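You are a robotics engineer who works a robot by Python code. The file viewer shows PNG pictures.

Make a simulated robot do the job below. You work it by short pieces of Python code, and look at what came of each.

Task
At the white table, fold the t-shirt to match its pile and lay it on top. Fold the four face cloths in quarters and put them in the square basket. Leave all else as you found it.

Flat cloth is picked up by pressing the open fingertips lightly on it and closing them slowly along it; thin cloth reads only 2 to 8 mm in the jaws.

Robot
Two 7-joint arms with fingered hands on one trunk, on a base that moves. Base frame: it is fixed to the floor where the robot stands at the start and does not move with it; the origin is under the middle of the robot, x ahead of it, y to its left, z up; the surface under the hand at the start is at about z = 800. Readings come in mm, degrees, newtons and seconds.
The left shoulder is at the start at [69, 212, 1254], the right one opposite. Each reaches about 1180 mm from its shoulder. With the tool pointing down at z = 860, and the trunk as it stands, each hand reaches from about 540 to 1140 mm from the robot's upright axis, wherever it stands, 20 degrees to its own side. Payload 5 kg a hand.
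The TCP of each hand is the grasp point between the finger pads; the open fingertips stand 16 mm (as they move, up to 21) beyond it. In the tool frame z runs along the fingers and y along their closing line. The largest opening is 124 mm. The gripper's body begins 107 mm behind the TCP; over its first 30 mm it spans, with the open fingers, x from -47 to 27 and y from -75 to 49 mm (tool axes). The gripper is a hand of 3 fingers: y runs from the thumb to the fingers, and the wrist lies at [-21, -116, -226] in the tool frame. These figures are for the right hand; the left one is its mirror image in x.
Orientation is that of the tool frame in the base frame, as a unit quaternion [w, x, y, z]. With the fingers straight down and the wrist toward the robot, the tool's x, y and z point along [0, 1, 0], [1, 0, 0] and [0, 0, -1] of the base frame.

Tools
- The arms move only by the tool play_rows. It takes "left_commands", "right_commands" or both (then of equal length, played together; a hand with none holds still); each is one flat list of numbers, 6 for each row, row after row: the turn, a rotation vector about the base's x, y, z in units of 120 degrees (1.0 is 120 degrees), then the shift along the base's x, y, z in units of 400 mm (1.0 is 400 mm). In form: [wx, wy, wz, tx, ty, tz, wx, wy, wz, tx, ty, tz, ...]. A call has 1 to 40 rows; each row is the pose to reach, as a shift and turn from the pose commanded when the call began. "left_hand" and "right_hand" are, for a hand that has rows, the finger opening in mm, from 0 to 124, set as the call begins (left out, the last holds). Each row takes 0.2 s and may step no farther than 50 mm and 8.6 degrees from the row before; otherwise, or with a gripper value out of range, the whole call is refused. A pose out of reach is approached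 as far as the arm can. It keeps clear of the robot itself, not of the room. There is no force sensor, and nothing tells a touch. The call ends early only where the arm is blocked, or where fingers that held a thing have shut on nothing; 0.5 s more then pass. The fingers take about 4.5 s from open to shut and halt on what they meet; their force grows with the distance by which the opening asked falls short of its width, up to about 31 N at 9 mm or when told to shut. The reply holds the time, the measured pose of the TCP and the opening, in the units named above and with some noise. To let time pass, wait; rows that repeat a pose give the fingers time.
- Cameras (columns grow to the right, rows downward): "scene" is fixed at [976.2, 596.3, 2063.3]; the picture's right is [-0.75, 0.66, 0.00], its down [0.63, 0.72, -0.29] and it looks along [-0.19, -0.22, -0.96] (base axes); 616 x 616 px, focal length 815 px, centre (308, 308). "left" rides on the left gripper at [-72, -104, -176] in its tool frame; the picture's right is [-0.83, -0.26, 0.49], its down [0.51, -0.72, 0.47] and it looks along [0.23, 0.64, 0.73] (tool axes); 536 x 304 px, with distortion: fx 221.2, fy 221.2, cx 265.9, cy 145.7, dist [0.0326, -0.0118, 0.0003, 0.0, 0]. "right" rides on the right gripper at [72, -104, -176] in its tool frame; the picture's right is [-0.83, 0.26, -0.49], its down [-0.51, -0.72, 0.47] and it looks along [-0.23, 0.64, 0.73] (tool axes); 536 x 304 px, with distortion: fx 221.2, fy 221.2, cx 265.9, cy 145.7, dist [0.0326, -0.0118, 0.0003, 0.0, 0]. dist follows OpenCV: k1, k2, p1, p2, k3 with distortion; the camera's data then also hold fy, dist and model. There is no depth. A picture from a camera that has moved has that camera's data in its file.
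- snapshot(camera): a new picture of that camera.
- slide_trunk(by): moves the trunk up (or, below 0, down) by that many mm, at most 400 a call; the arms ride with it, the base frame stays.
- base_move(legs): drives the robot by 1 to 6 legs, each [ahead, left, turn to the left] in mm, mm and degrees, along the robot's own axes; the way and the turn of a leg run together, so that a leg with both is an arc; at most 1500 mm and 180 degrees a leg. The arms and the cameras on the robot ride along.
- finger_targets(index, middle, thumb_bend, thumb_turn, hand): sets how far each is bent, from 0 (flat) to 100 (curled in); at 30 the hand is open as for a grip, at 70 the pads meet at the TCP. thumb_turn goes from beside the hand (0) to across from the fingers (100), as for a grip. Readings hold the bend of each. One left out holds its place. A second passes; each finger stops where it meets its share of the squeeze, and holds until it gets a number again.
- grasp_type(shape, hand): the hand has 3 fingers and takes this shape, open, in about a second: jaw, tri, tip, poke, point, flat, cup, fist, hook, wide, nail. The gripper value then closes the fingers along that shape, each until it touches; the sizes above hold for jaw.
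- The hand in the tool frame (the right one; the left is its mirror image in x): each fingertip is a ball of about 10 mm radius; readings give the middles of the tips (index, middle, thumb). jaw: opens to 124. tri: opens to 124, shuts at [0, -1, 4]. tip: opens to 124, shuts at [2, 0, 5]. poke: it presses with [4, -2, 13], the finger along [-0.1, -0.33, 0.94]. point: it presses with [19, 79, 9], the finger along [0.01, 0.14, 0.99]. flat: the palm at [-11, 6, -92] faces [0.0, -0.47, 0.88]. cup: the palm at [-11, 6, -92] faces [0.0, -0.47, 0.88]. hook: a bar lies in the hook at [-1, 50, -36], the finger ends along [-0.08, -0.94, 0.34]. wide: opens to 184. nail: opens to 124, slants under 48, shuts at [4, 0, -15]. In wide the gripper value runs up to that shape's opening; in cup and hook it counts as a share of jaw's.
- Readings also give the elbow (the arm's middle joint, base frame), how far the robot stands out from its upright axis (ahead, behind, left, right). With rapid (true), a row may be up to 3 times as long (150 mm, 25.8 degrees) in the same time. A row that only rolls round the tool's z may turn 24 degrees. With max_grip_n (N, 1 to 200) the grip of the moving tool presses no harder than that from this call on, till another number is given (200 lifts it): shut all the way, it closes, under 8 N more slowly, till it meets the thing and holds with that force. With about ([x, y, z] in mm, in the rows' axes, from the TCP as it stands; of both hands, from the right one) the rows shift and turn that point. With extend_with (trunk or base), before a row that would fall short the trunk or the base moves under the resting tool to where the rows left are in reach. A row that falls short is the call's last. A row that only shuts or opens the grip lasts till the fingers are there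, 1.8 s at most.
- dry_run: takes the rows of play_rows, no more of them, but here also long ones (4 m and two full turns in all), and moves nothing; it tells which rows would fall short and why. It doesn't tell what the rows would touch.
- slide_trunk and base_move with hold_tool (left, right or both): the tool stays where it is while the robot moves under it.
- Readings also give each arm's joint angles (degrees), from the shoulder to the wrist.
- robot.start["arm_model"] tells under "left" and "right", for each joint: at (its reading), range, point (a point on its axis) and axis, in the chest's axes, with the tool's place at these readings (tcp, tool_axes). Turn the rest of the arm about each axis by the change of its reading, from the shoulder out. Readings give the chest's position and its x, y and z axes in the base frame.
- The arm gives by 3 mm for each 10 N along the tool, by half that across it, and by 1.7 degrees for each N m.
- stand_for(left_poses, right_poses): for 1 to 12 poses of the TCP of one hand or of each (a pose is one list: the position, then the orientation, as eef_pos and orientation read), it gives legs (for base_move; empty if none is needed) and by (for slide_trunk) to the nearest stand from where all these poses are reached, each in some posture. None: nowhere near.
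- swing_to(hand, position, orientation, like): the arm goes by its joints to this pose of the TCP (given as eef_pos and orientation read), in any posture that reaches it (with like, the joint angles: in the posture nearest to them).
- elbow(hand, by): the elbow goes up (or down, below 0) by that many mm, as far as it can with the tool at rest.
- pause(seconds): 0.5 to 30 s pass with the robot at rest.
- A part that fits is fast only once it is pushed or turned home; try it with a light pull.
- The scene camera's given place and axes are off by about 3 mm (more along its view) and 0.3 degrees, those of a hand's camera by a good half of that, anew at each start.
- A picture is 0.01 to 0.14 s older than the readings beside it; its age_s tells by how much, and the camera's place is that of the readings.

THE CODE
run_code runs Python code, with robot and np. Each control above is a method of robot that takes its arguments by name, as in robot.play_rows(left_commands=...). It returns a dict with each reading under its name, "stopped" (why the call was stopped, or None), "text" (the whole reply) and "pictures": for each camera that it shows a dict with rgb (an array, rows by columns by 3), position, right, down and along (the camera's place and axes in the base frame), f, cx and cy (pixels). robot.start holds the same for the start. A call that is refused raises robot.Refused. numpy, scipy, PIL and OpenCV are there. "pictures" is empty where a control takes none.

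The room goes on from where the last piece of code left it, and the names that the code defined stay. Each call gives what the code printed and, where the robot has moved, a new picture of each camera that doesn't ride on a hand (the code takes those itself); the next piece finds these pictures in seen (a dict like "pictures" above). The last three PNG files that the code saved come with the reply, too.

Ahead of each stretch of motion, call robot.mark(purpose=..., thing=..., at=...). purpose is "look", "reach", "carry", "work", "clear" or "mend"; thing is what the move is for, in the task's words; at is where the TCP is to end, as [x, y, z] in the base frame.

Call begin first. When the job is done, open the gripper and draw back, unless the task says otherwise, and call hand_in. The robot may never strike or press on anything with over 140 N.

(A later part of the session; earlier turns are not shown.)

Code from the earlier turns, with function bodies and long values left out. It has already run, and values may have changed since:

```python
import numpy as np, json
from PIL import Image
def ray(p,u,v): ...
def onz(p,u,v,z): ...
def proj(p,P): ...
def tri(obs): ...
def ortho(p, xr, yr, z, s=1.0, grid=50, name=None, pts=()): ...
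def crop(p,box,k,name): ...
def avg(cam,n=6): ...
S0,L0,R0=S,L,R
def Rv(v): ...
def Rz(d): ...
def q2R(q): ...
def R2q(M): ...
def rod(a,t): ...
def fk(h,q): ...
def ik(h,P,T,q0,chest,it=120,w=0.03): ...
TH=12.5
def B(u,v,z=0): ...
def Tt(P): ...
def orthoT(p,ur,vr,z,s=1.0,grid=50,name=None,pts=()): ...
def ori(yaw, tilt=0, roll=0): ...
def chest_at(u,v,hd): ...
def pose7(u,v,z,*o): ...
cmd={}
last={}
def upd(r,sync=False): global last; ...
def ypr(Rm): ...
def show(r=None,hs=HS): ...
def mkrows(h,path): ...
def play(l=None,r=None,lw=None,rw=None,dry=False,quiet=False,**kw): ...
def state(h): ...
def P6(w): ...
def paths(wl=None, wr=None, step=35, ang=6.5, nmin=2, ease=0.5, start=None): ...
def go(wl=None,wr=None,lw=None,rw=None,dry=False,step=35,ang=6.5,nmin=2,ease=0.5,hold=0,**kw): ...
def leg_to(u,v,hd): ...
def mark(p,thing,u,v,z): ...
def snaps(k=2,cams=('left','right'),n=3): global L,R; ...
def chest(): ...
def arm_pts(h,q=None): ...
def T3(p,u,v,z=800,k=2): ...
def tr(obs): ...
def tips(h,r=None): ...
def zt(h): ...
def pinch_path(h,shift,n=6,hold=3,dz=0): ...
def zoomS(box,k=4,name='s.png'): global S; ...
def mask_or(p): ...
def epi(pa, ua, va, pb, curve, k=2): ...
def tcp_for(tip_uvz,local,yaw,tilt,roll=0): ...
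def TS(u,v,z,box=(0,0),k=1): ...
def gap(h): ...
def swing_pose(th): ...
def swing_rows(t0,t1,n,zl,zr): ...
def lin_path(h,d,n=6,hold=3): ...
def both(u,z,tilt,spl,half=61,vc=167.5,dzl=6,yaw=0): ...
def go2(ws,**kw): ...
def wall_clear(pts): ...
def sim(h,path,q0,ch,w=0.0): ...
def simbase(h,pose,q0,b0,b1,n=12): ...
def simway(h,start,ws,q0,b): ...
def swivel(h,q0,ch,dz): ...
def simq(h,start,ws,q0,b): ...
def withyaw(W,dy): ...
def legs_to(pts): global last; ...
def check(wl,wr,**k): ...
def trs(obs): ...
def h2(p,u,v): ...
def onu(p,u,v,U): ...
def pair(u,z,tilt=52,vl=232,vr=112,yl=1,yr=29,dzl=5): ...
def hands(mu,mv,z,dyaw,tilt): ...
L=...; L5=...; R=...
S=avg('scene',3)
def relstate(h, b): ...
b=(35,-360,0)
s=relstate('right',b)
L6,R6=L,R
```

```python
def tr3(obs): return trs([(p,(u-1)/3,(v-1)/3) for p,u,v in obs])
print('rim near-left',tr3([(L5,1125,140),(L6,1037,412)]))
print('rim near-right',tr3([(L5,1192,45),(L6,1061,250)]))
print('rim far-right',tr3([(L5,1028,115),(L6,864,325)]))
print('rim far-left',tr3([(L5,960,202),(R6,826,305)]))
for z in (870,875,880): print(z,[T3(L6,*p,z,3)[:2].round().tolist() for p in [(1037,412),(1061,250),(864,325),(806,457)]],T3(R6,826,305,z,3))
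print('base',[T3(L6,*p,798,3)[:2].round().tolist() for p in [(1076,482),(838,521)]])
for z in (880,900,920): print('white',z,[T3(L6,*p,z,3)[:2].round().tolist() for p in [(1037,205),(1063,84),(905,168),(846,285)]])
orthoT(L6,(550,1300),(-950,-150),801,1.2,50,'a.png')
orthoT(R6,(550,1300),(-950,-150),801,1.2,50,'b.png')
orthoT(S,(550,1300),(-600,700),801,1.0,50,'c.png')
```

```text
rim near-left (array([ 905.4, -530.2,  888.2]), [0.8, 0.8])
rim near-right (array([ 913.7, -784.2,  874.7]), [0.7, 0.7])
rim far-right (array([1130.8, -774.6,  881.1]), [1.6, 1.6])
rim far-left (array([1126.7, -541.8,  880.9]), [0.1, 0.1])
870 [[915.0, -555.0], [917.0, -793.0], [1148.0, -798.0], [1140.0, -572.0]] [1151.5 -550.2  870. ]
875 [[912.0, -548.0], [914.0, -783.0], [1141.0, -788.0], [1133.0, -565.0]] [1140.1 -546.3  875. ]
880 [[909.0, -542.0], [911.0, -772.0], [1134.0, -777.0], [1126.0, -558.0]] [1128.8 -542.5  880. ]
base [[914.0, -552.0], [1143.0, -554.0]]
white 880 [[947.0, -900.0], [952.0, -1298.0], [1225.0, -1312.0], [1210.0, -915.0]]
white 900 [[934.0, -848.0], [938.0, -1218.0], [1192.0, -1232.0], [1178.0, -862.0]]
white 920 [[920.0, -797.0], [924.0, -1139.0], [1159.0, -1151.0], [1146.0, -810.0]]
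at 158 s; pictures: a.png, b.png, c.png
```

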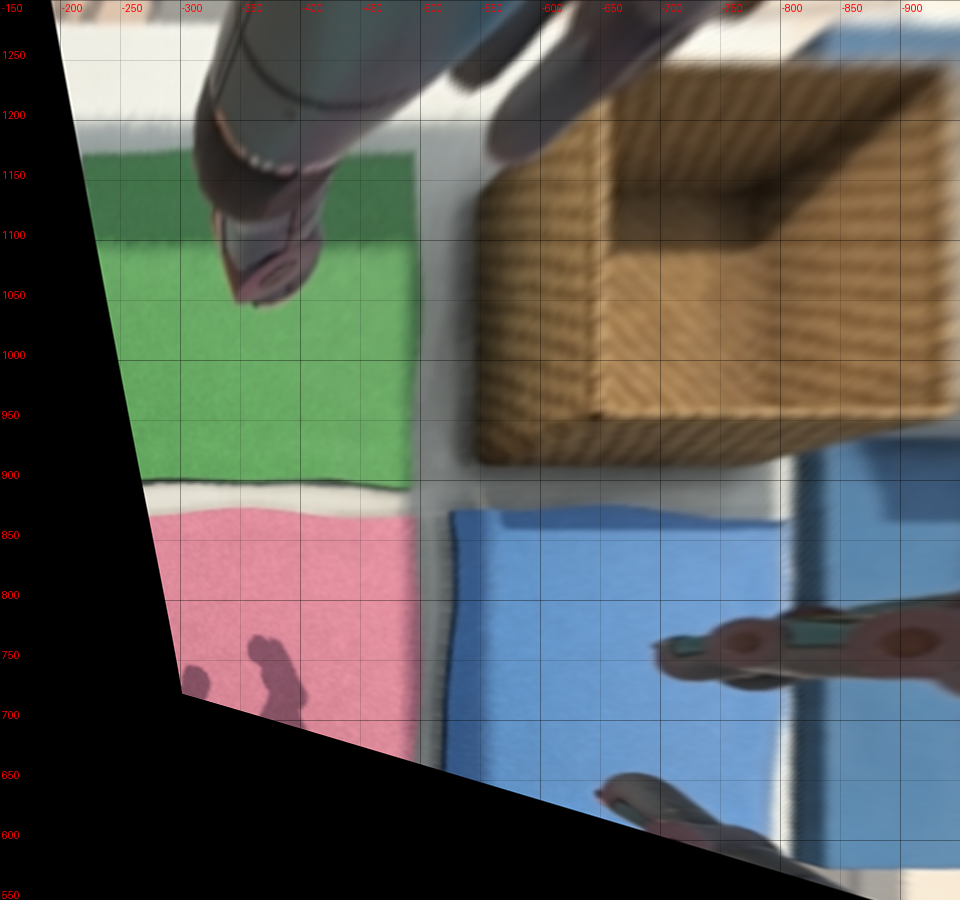

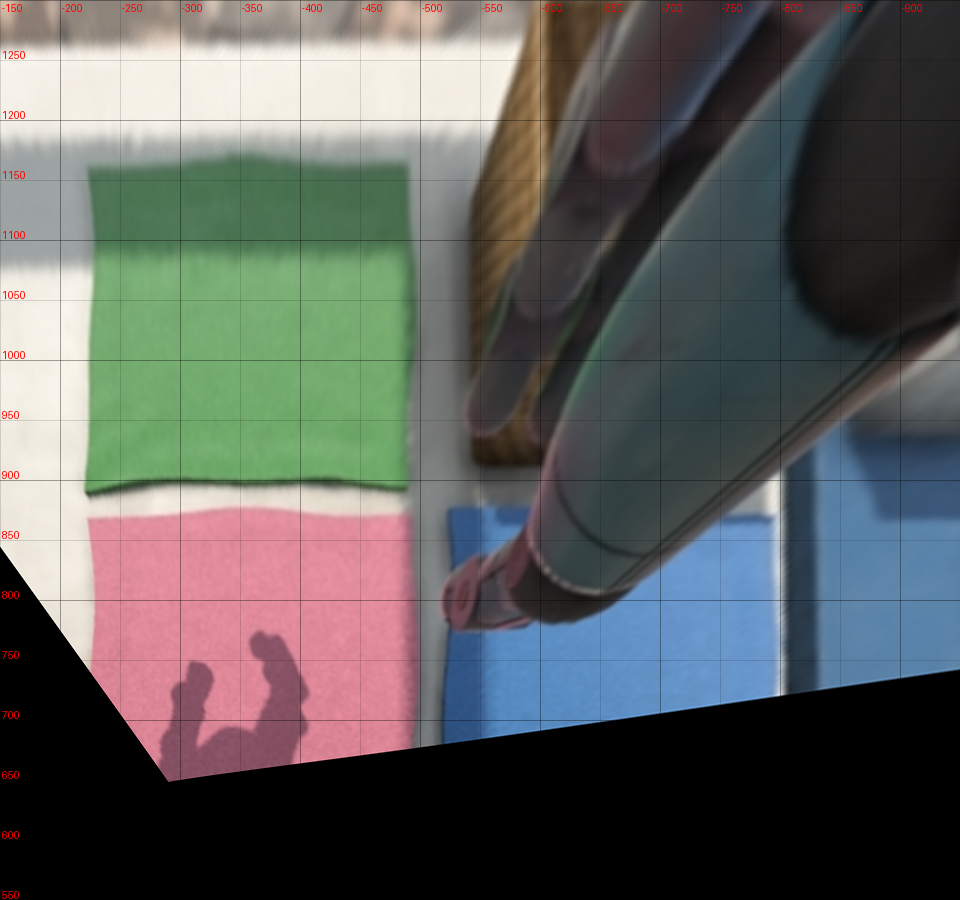

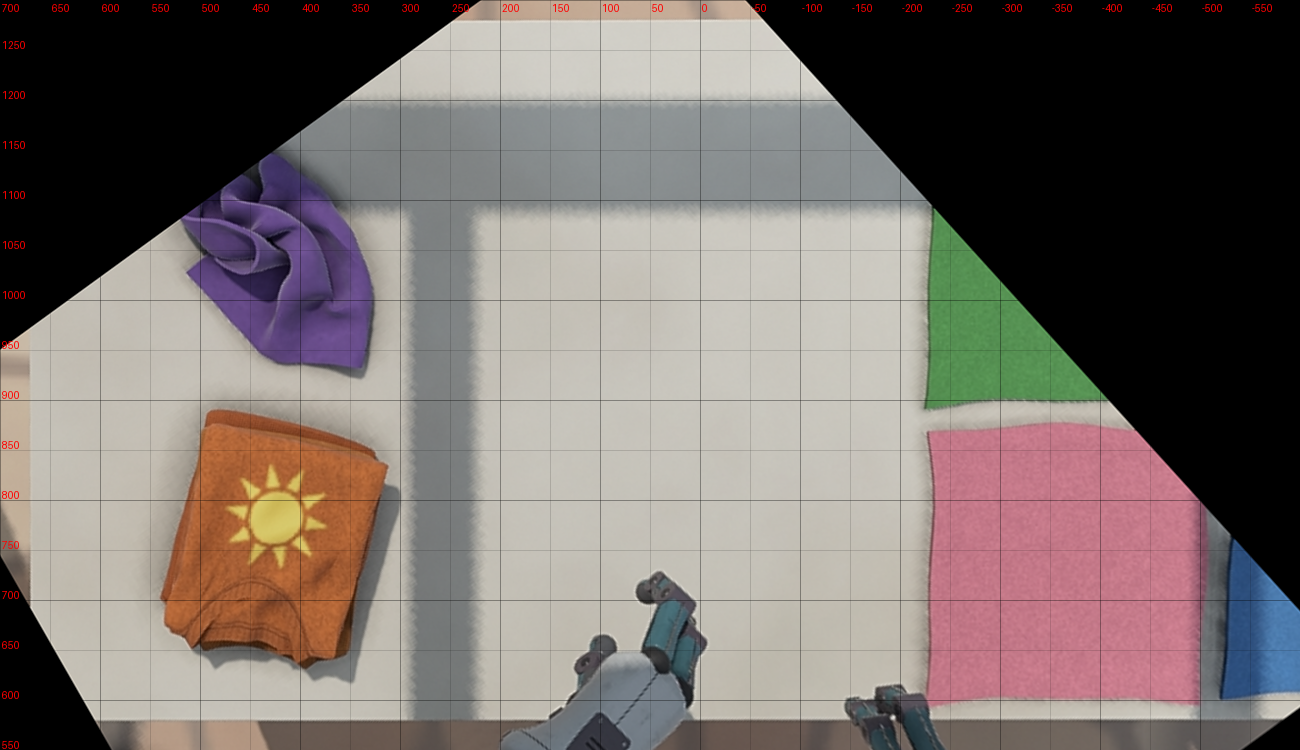

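```python
wl=[(760,-250,900,-10,4),(734,-251,838,0,1)]; wr=[(732,-467,880,-2,4),(734,-468,832,0,1)]
check(wl,wr)
d=go(wl,wr,dry=True)
assert 'every row is in reach' in d['text']
mark('reach','pink face cloth',734,-251,838)
go(wl,wr,lw=50,rw=50)
snaps(2)
a=orthoT(L,(550,950),(-560,-160),801,1.5,50,'a1.png'); b=orthoT(R,(550,950),(-560,-160),801,1.5,50,'b1.png')
def hcat(names,out):
    ims=[Image.open(n).convert('RGB') for n in names]; W=sum(i.width for i in ims); H=max(i.height for i in ims); I=Image.new('RGB',(W,H)); x=0
    for i in ims: I.paste(i,(x,0)); x+=i.width
    I.save(out)
hcat(['a1.png','b1.png'],'a.png')
import os
def resave(*names):
    for n in names: Image.open(n).copy().save(n)
resave('left.png','right.png','a.png')
```

```text
left 11 err 0.0 wall 456 j4 116.0 q [ 71.  41. -60. 116.  26. -82.  62.] elb [386. 145. 998.]
right 11 err 0.0 wall 1121 j4 128.0 q [ 79.  45. -71. 116.  28. -79.  69.] elb [ 410. -883. 1042.]
cams 73
every row is in reach
left fingertips at the last pose, as now bent (base frame): [[801.0, -85.0, 834.0], [796.0, -62.0, 834.0], [738.0, -91.0, 834.0]]
right fingertips at the last pose, as now bent (base frame): [[843.0, -281.0, 829.0], [849.0, -306.0, 829.0], [784.0, -304.0, 829.0]]
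t 161.3 stopped None robot [  36. -359.] 0.6 chest z 1262.6
  left [ 732.7 -249.1  838.8] [0.  1.1 0. ] err [-1.3  1.9  0.8] w 47.5 bend [54.0, 54.0, 55.0, 100.0] 
     tips [[-7.7, 33.7, 5.4], [15.9, 35.3, 4.7], [0.3, -35.5, 4.0]] q [ 70.  40. -59. 116.  25. -83.  61.]
  right [ 731.8 -466.3  833.6] [ 0.   1.1 -0.1] err [-2.2  1.7  1.6] w 47.5 bend [54.0, 54.0, 54.0, 100.0] 
     tips [[8.9, 33.7, 4.4], [-15.6, 35.0, 4.5], [-0.4, -35.6, 4.2]] q [ 78.  45. -70. 116.  28. -79.  69.]
at 161 s; pictures: scene, left.png, right.png, a.png
```

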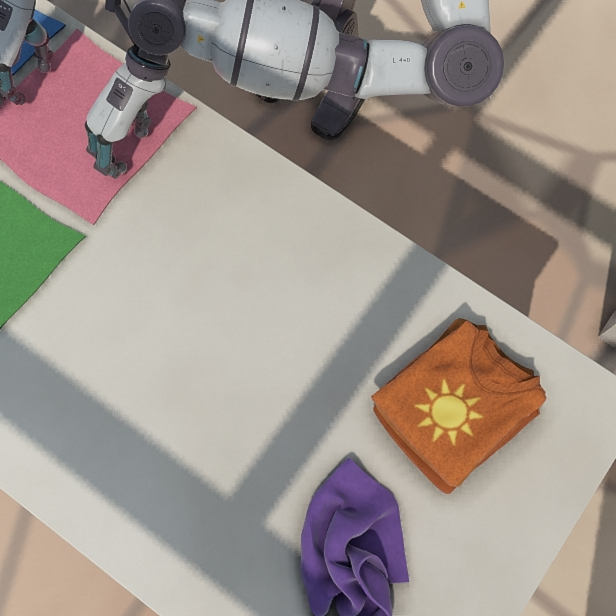

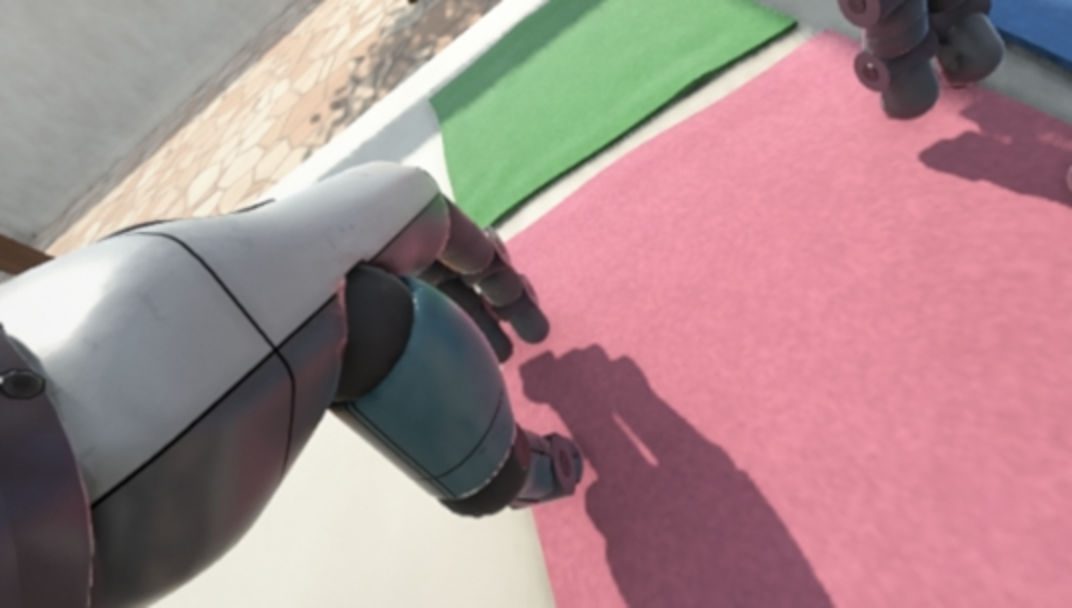

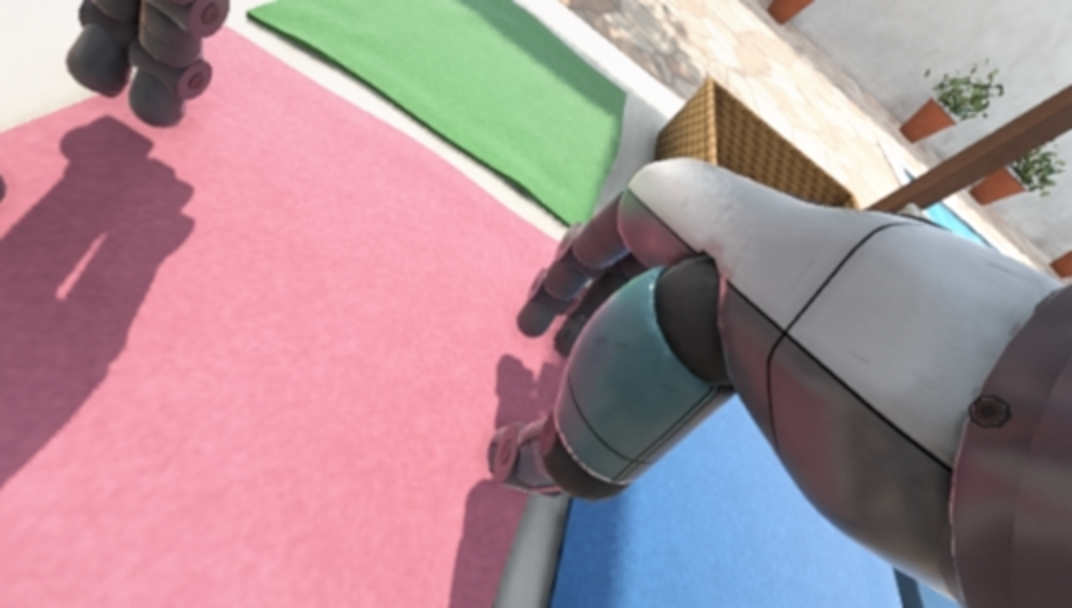

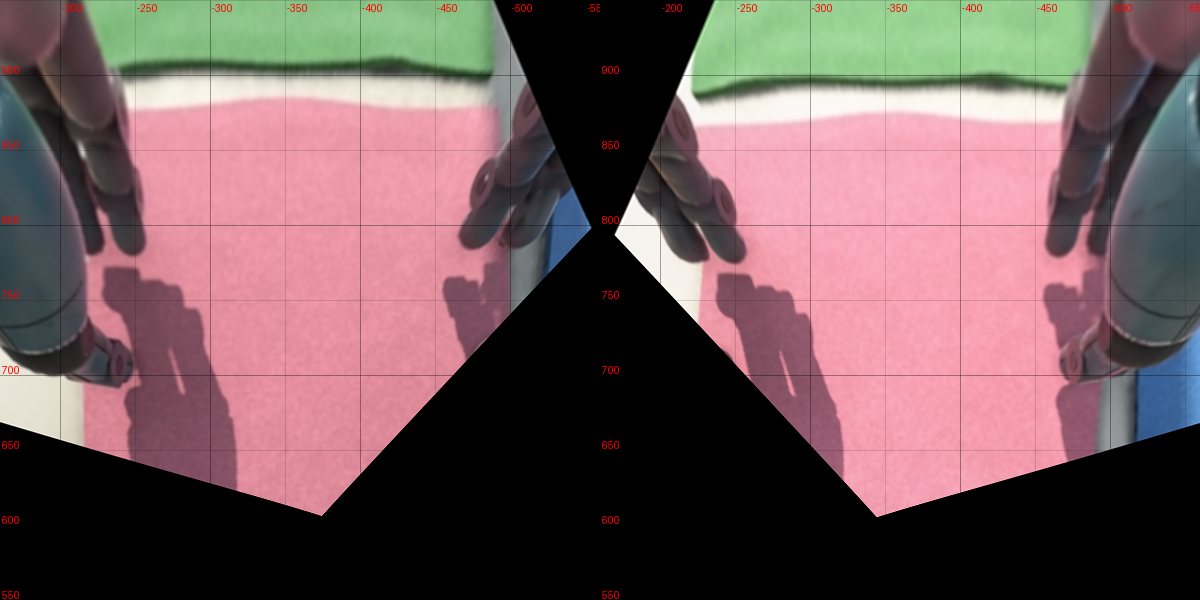

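```python
mark('reach','pink face cloth',738,-252,816)
go([(738,-252,816,0,1)],[(737,-467,810,0,0.5)],step=8,hold=1)
print(zt('left'),zt('right'))
snaps(2)
```

```text
t 162.6 stopped None robot [  36. -359.] 0.6 chest z 1262.7
  left [ 736.7 -249.9  821.9] [ 0.   1.  -0.1] err [-1.3  2.1  5.9] w 48.3 bend [54.0, 54.0, 54.0, 100.0] 
     tips [[-7.7, 33.7, 5.4], [15.9, 35.3, 4.7], [0.3, -35.5, 4.0]] q [ 69.  40. -59. 114.  24. -81.  60.]
  right [ 734.6 -465.2  814.8] [0.1 0.6 0. ] err [-2.4  1.8  4.8] w 49.4 bend [54.0, 54.0, 54.0, 100.0] 
     tips [[7.9, 34.7, 5.0], [-15.9, 34.2, 4.1], [-1.4, -36.2, 4.3]] q [ 78.  44. -71. 114.  28. -77.  69.]
[817.1, 817.8, 817.3] [810.1, 811.0, 810.1]
at 163 s; pictures: scene, left.png, right.png
```

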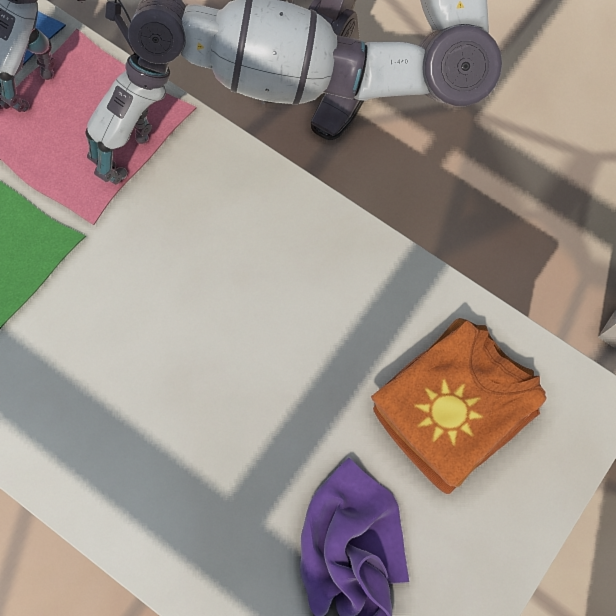

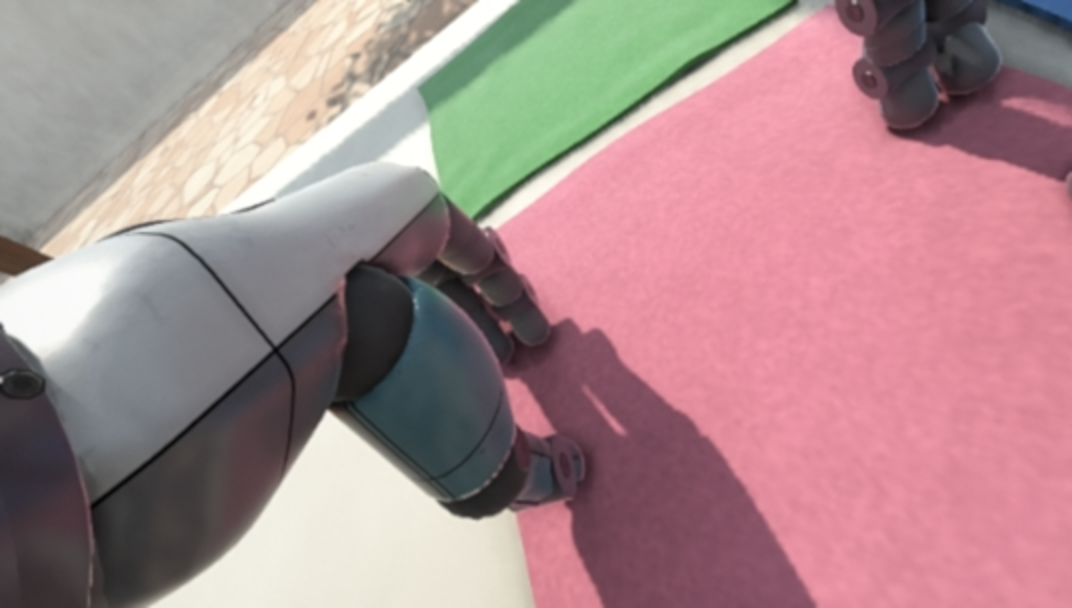

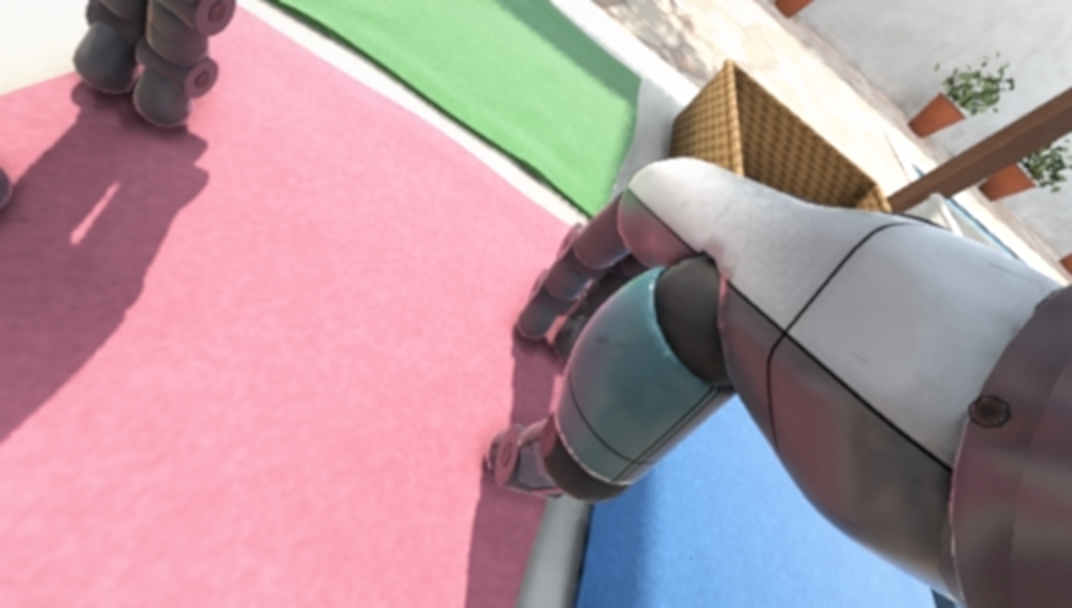

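```python
mark('work','pink face cloth',738,-252,818)
play(pinch_path('left',0,2,5,dz=2.5),pinch_path('right',0,2,5,dz=1),lw=0,rw=0)
print(gap('left'),gap('right'))
snaps(2)
```

```text
t 164.5 stopped None robot [  36. -359.] 0.6 chest z 1262.6
  left [ 737.9 -249.6  823.6] [ 0.   1.4 -0.1] err [-0.1  2.4  5.1] w 0.0 bend [68.0, 70.0, 68.0, 100.0] 
     tips [[-7.9, 7.7, 6.1], [16.5, 9.0, 6.1], [-0.5, -18.8, 5.1]] q [ 69.  40. -59. 114.  24. -81.  61.]
  right [ 735.1 -464.8  816.1] [0.1 0.8 0.2] err [-1.9  2.2  5.1] w 2.0 bend [69.0, 69.0, 67.0, 100.0] 
     tips [[8.2, 6.6, 5.9], [-16.1, 8.9, 6.1], [-0.6, -21.5, 4.7]] q [ 78.  44. -71. 115.  28. -77.  69.]
[27.5 32.6] [29.5 34.2]
at 165 s; pictures: scene, left.png, right.png
```

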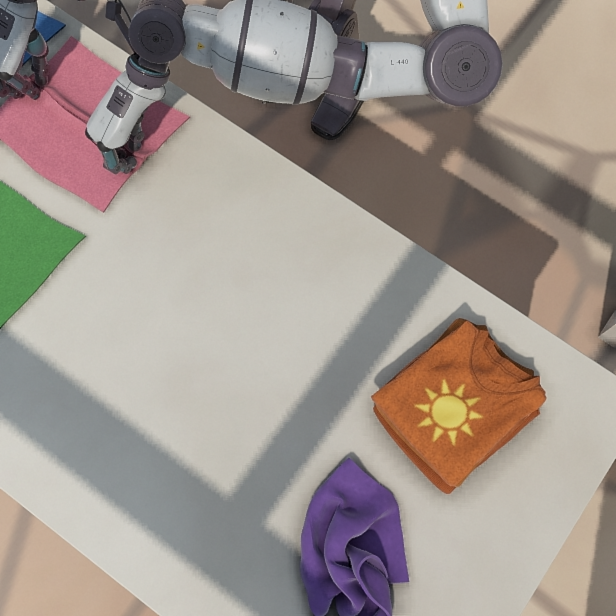

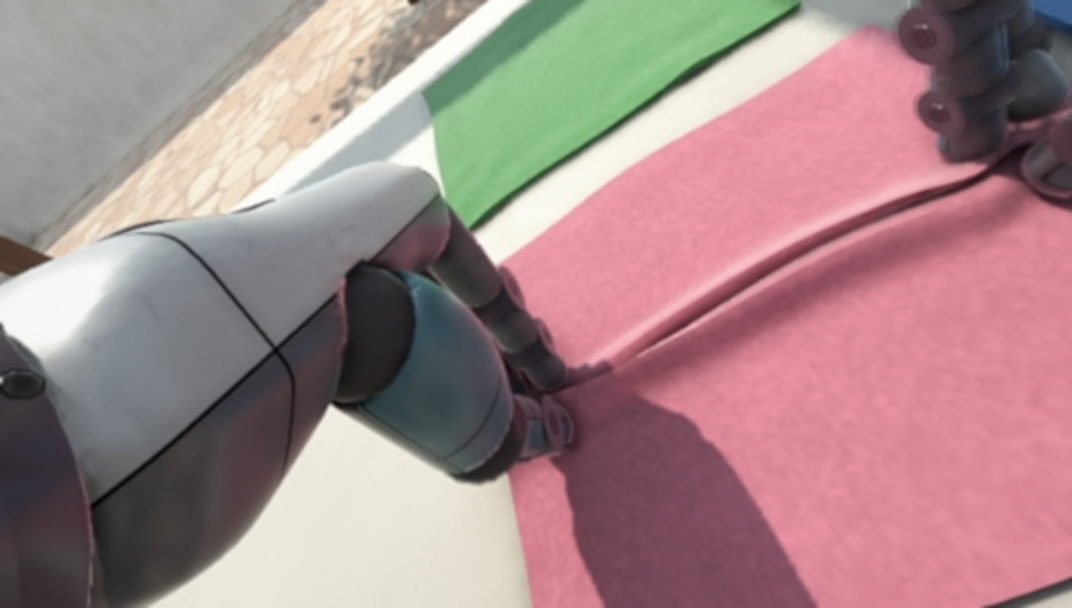

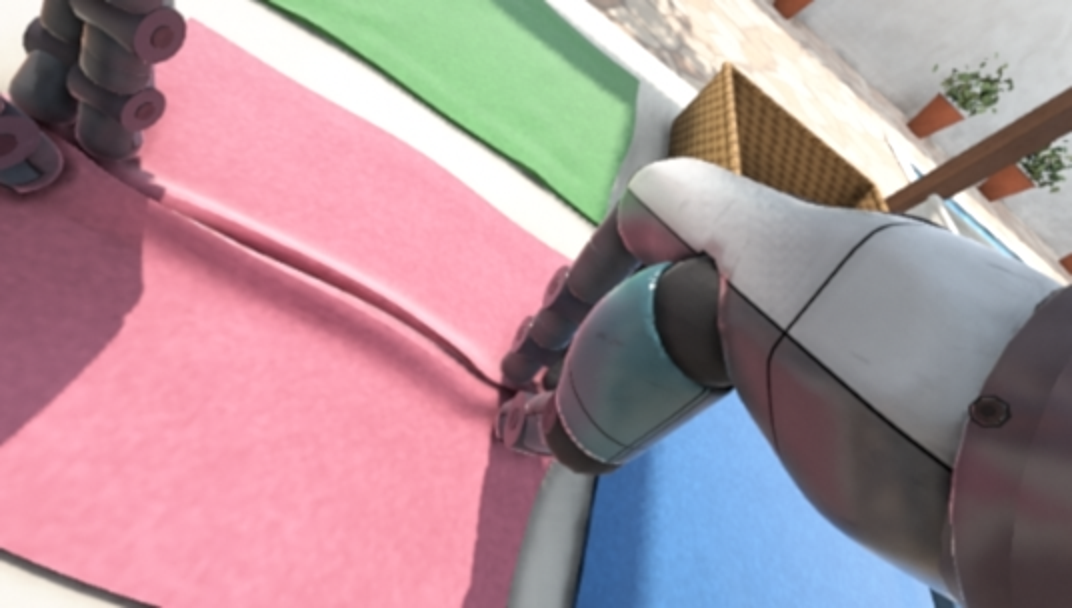

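```python
crop(avg('left',4),(250,40,536,250),4,'a.png')
wl=[(738,-251,860,0,1),(745,-250,965,0,8)]; wr=[(737,-468,854,0,1),(744,-469,959,0,8)]
mark('work','pink face cloth',745,-250,965)
go(wl,wr,step=22,hold=1)
print(gap('left'),gap('right'))
snaps(2)
```

```text
t 166.6 stopped None robot [  36. -359.] 0.6 chest z 1262.2
  left [ 744.  -248.   965.9] [ 0.   8.1 -0.2] err [-1.   2.   0.9] w 0.0 bend [70.0, 71.0, 68.0, 100.0] 
     tips [[-9.8, 4.4, 5.0], [16.7, 4.8, 4.2], [1.5, -15.9, 4.5]] q [ 77.  41. -54. 123.  28. -90.  60.]
  right [ 742.4 -466.2  960.7] [ 0.   8.2 -0.1] err [-1.6  2.8  1.7] w 0.0 bend [70.0, 72.0, 66.0, 100.0] 
     tips [[9.2, 2.7, 4.6], [-14.9, 1.7, 3.8], [0.1, -16.7, 3.0]] q [ 85.  46. -66. 123.  31. -86.  68.]
[23.2 25.7] [21.5 23.8]
at 167 s; pictures: scene, a.png, left.png, right.png
```

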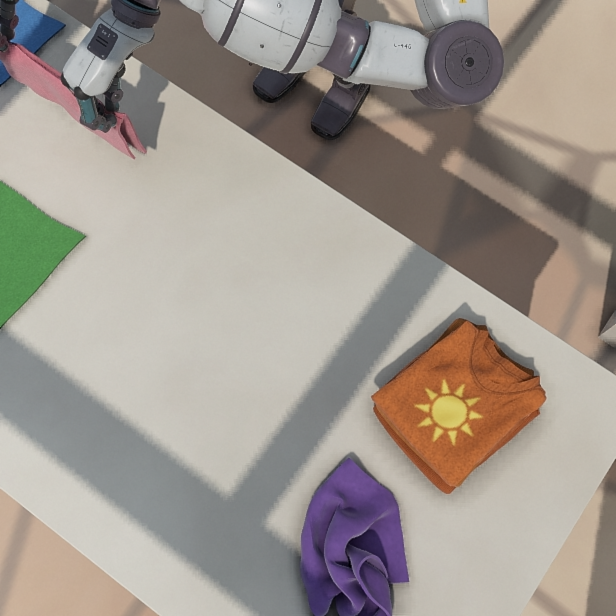

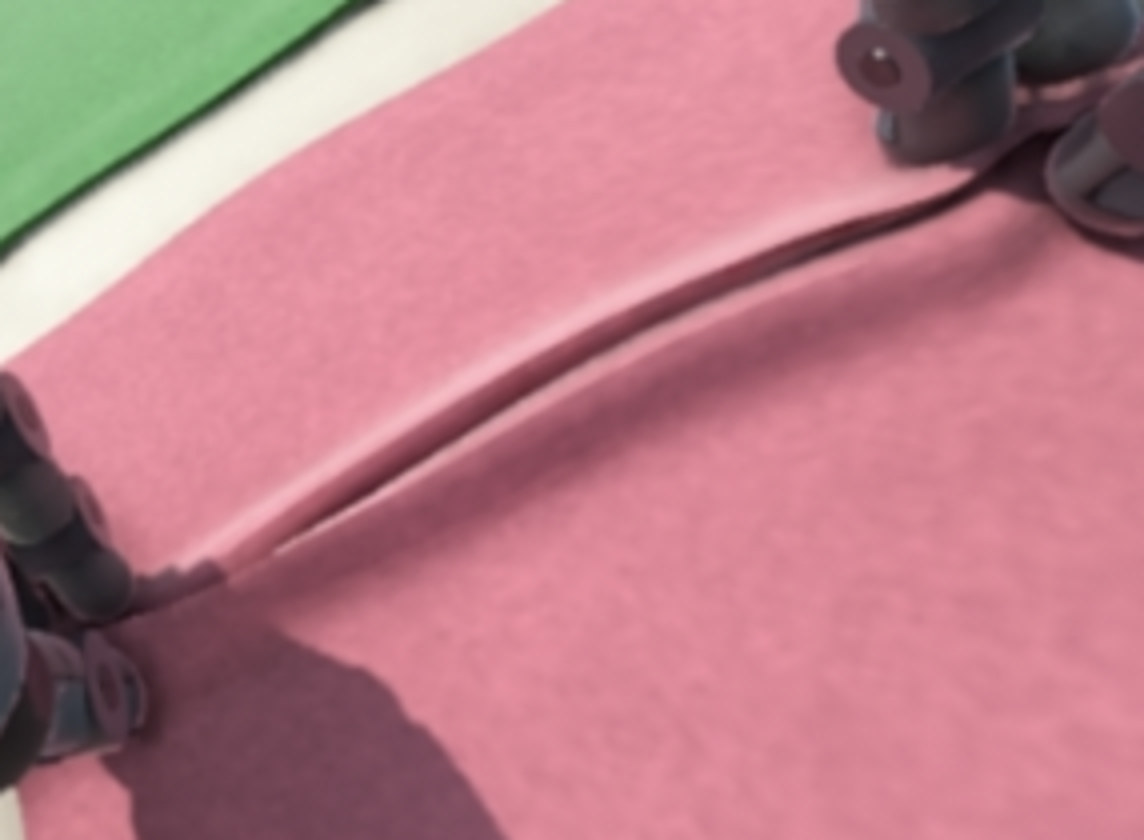

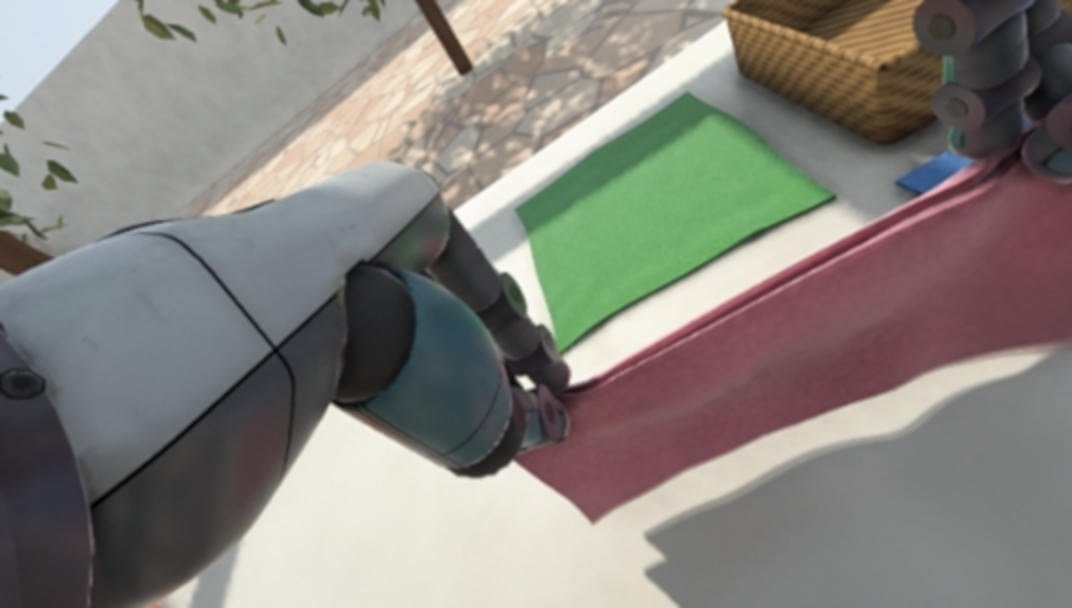

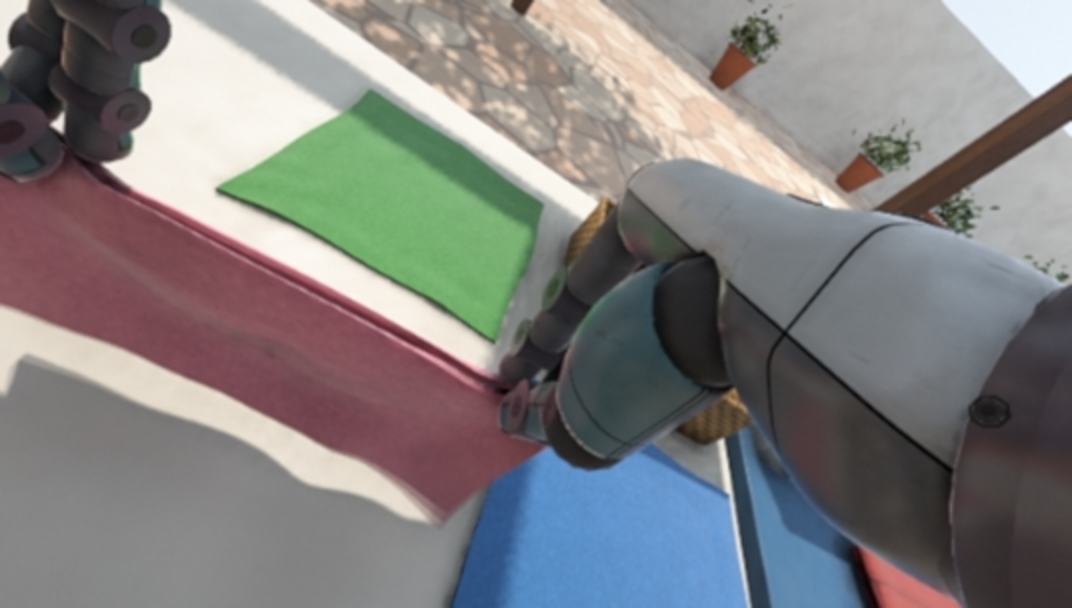

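```python
def two(ws,half=109.5,dzl=6.5,dul=1):
    # ws: (u,vmid,z_right,tilt)
    return [(u+dul,v+half,z+dzl,0,t) for u,v,z,t in ws],[(u,v-half,z,0,t) for u,v,z,t in ws]
wl,wr=two([(790,-315,945,18),(772,-300,908,27),(715,-300,852,33),(668,-300,828,33)])
check(wl,wr,step=22)
d=go(wl,wr,dry=True,step=22)
assert 'every row is in reach' in d['text']
mark('work','pink face cloth',*wr[-1][:3])
go(wl,wr,step=22,hold=1)
print(gap('left'),gap('right'),zt('left'),zt('right'))
snaps(2)
```

```text
left 12 err 0.0 wall 365 j4 130.0 q [ 48.  53. -59. 130. -22. -67.  79.] elb [237. 220. 972.]
right 12 err 0.0 wall 1071 j4 127.0 q [ 67.  43. -81. 127. -23. -83.  86.] elb [ 361. -865.  972.]
cams 75
every row is in reach
left fingertips at the last pose, as now bent (base frame): [[700.0, -47.0, 833.0], [695.0, -22.0, 834.0], [681.0, -41.0, 823.0]]
right fingertips at the last pose, as now bent (base frame): [[741.0, -244.0, 827.0], [745.0, -268.0, 827.0], [726.0, -257.0, 817.0]]
t 171.8 stopped None robot [  36. -359.] 0.6 chest z 1262.7
  left [ 668.3 -188.7  835.9] [ 0.2 33.4 -0.1] err [-0.7  1.8  1.4] w 0.0 bend [70.0, 71.0, 68.0, 100.0] 
     tips [[-9.8, 4.4, 5.0], [15.2, 4.8, 4.6], [1.4, -15.3, 3.2]] q [ 48.  54. -59. 130. -23. -67.  80.]
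  right [ 666.1 -407.1  829.6] [ 0.1 33.1 -0.1] err [-1.9  2.4  1.6] w 0.0 bend [70.0, 72.0, 66.0, 100.0] 
     tips [[9.2, 3.4, 5.7], [-14.9, 1.7, 3.8], [0.4, -16.4, 3.0]] q [ 67.  42. -82. 128. -24. -84.  87.]
[22.7 24.4] [21.8 23.7] [834.2, 834.7, 824.8] [826.7, 827.4, 818.1]
at 172 s; pictures: scene, left.png, right.png
```

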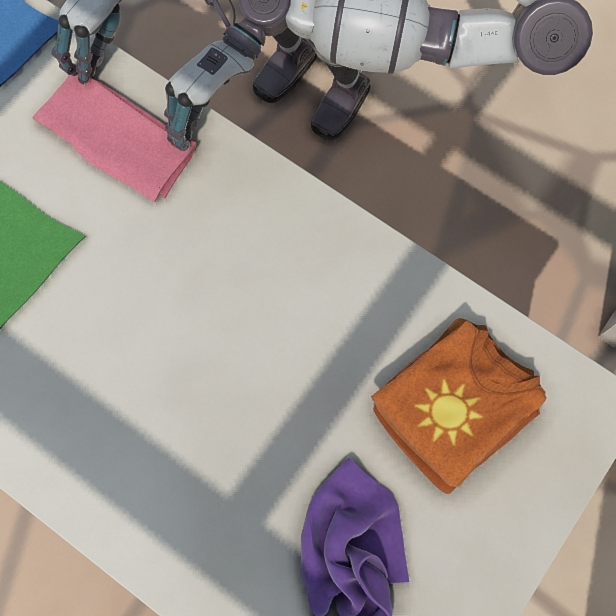

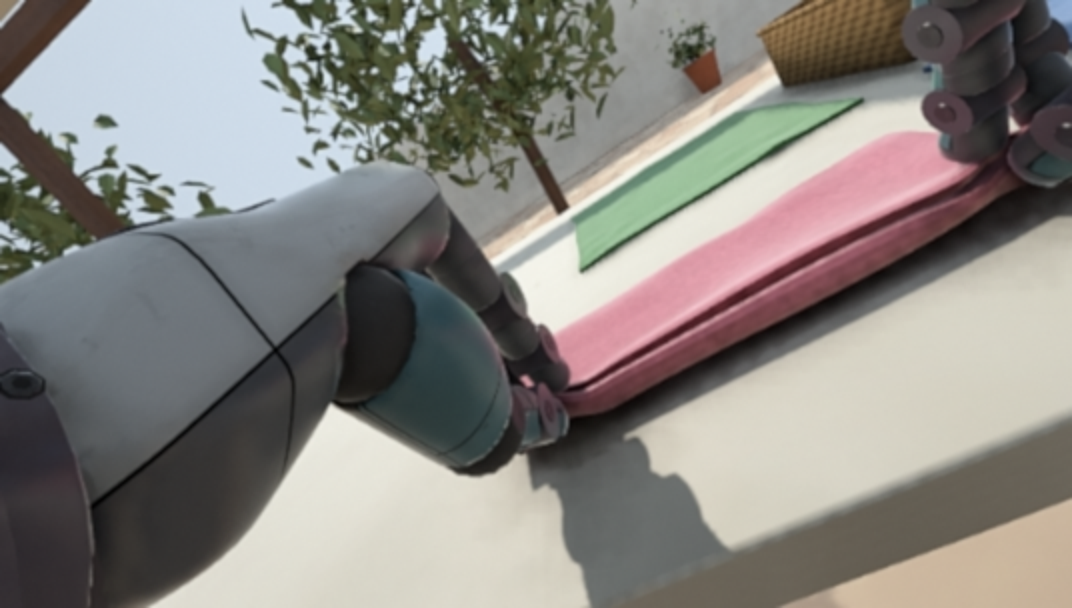

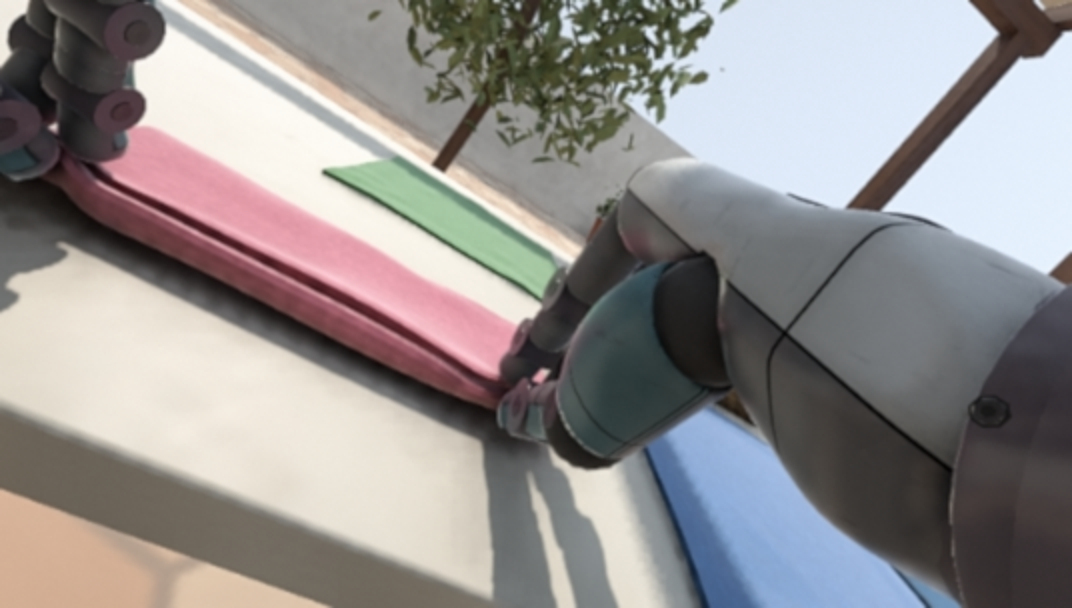

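```python
sl,sr=state('left'),state('right')
wl=[(659,-190,846,0,32),(665,-165,900,-8,25),(740,-70,965,-40,15)]
wr=[(658,-409,840,0,32),(668,-400,885,15,22),(722,-310,905,80,3)]
check(wl,wr)
l,r=paths(wl,wr,step=35,ang=7)
l=[cmd['left']]*3+l; r=[cmd['right']]*3+r
d=play(l,r,dry=True)
assert 'every row is in reach' in d['text']
mark('clear','pink face cloth',*wr[-1][:3])
play(l,r,lw=26,rw=26)
snaps(2); S=avg('scene',4)
orthoT(S,(580,900),(-500,-100),803,2.5,50,'a.png')
```

```text
left 14 err 0.0 wall 281 j4 135.0 q [ 81.  72. -62. 114.  81. -37.  -3.] elb [ 255.  302. 1168.]
right 14 err 0.0 wall 1069 j4 132.0 q [105.  37. -92. 101.  93. -45. -20.] elb [ 509. -824. 1178.]
cams 76
every row is in reach
left fingertips at the last pose, as now bent (base frame): [[736.0, 83.0, 962.0], [748.0, 104.0, 962.0], [724.0, 101.0, 958.0]]
right fingertips at the last pose, as now bent (base frame): [[760.0, -141.0, 901.0], [784.0, -142.0, 902.0], [769.0, -162.0, 902.0]]
t 176.3 stopped None robot [  36. -359.] 0.6 chest z 1262.7
  left [738.5 -67.4 965.8] [-39.9  15.2   0. ] err [-1.5  2.6  0.8] w 27.3 bend [62.0, 62.0, 61.0, 100.0] 
     tips [[-8.8, 21.7, 4.8], [14.9, 22.6, 5.3], [0.4, -24.1, 3.8]] q [ 80.  72. -61. 114.  81. -37.  -3.]
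  right [ 720.  -308.3  906.3] [80.1  3.1 -0.1] err [-2.   1.7  1.3] w 25.9 bend [62.0, 62.0, 62.0, 100.0] 
     tips [[9.0, 23.6, 4.7], [-15.8, 22.8, 5.2], [0.2, -24.1, 3.6]] q [103.  37. -89. 102.  91. -47. -20.]
at 176 s; pictures: scene, left.png, right.png, a.png
```

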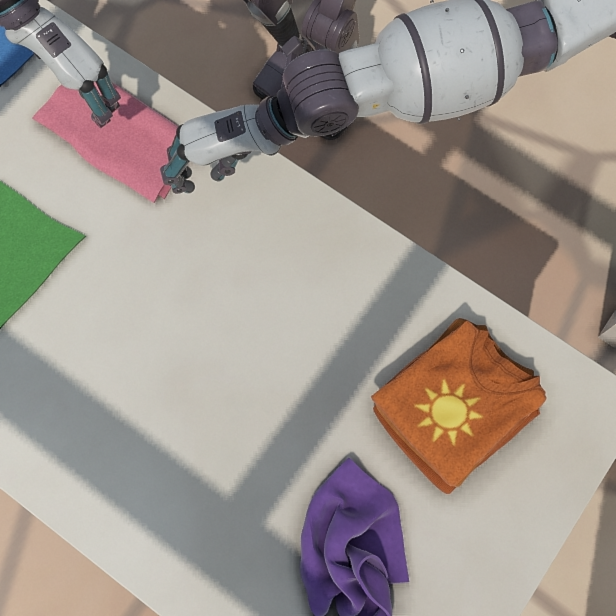

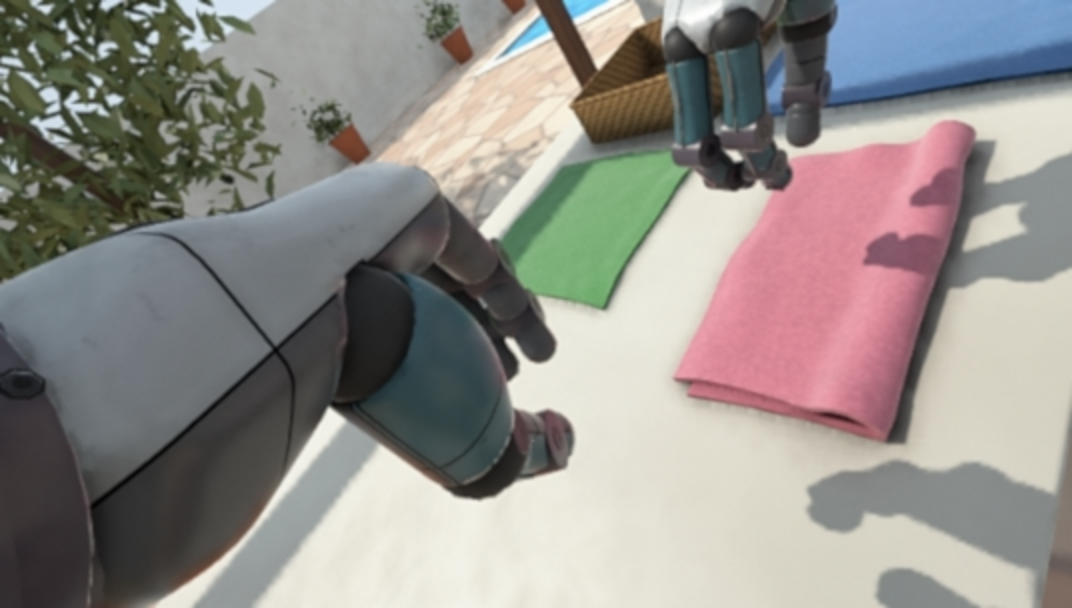

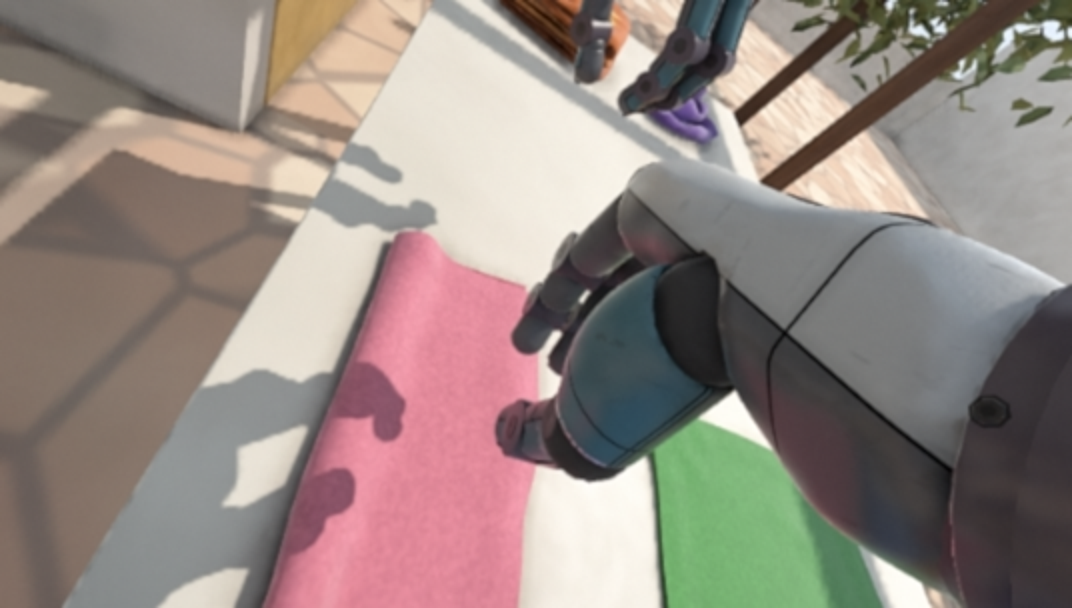

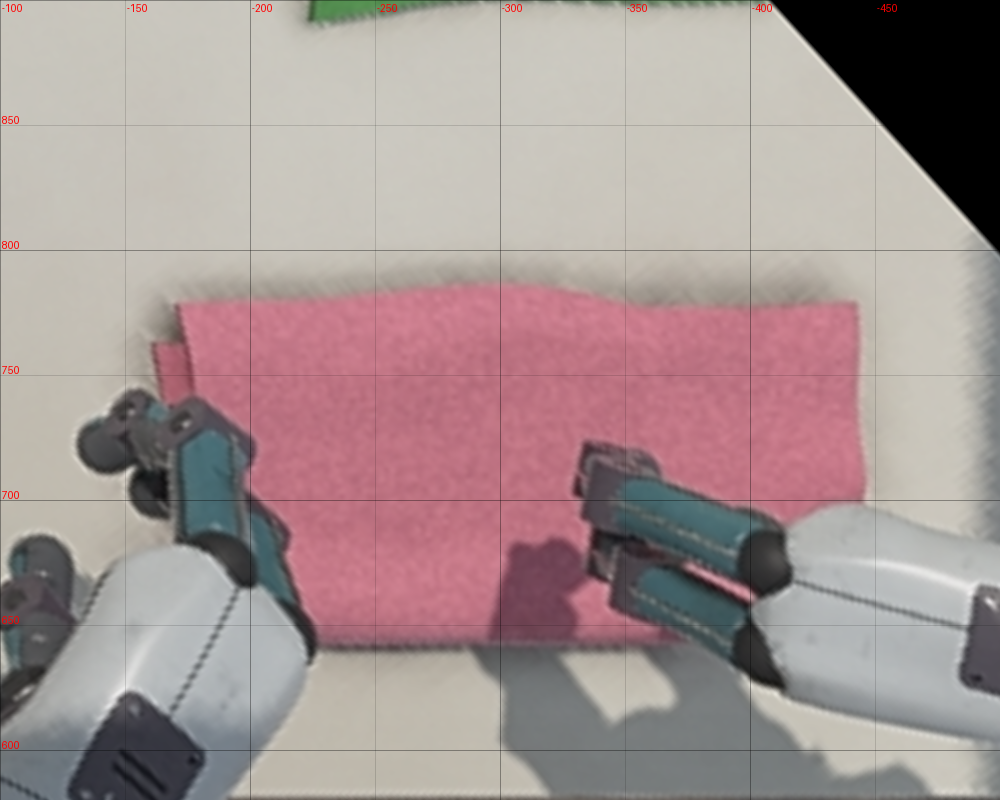

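```python
wr=[(703,-296,845,90,0.5),(703,-296,815,90,0.5)]
check(None,wr)
mark('reach','pink face cloth',703,-296,815)
go(None,wr,rw=62,step=16,hold=1)
print(zt('right'))
snaps(2)
```

```text
right 3 err 0.0 wall 1147 j4 100.0 q [ 98.  33. -92.  96.  94. -47. -34.] elb [ 513. -794. 1123.]
t 177.8 stopped None robot [  36. -359.] 0.6 chest z 1261.6
  right [ 701.2 -294.2  818.1] [90.1  0.7 -0.2] err [-1.8  1.8  3.1] w 59.5 bend [50.0, 50.0, 51.0, 100.0] 
     tips [[8.8, 41.2, 5.2], [-15.2, 39.9, 5.1], [-0.3, -41.9, 4.2]] q [ 99.  33. -92.  96.  94. -47. -34.]
[813.4, 813.5, 813.4]
at 178 s; pictures: scene, left.png, right.png
```

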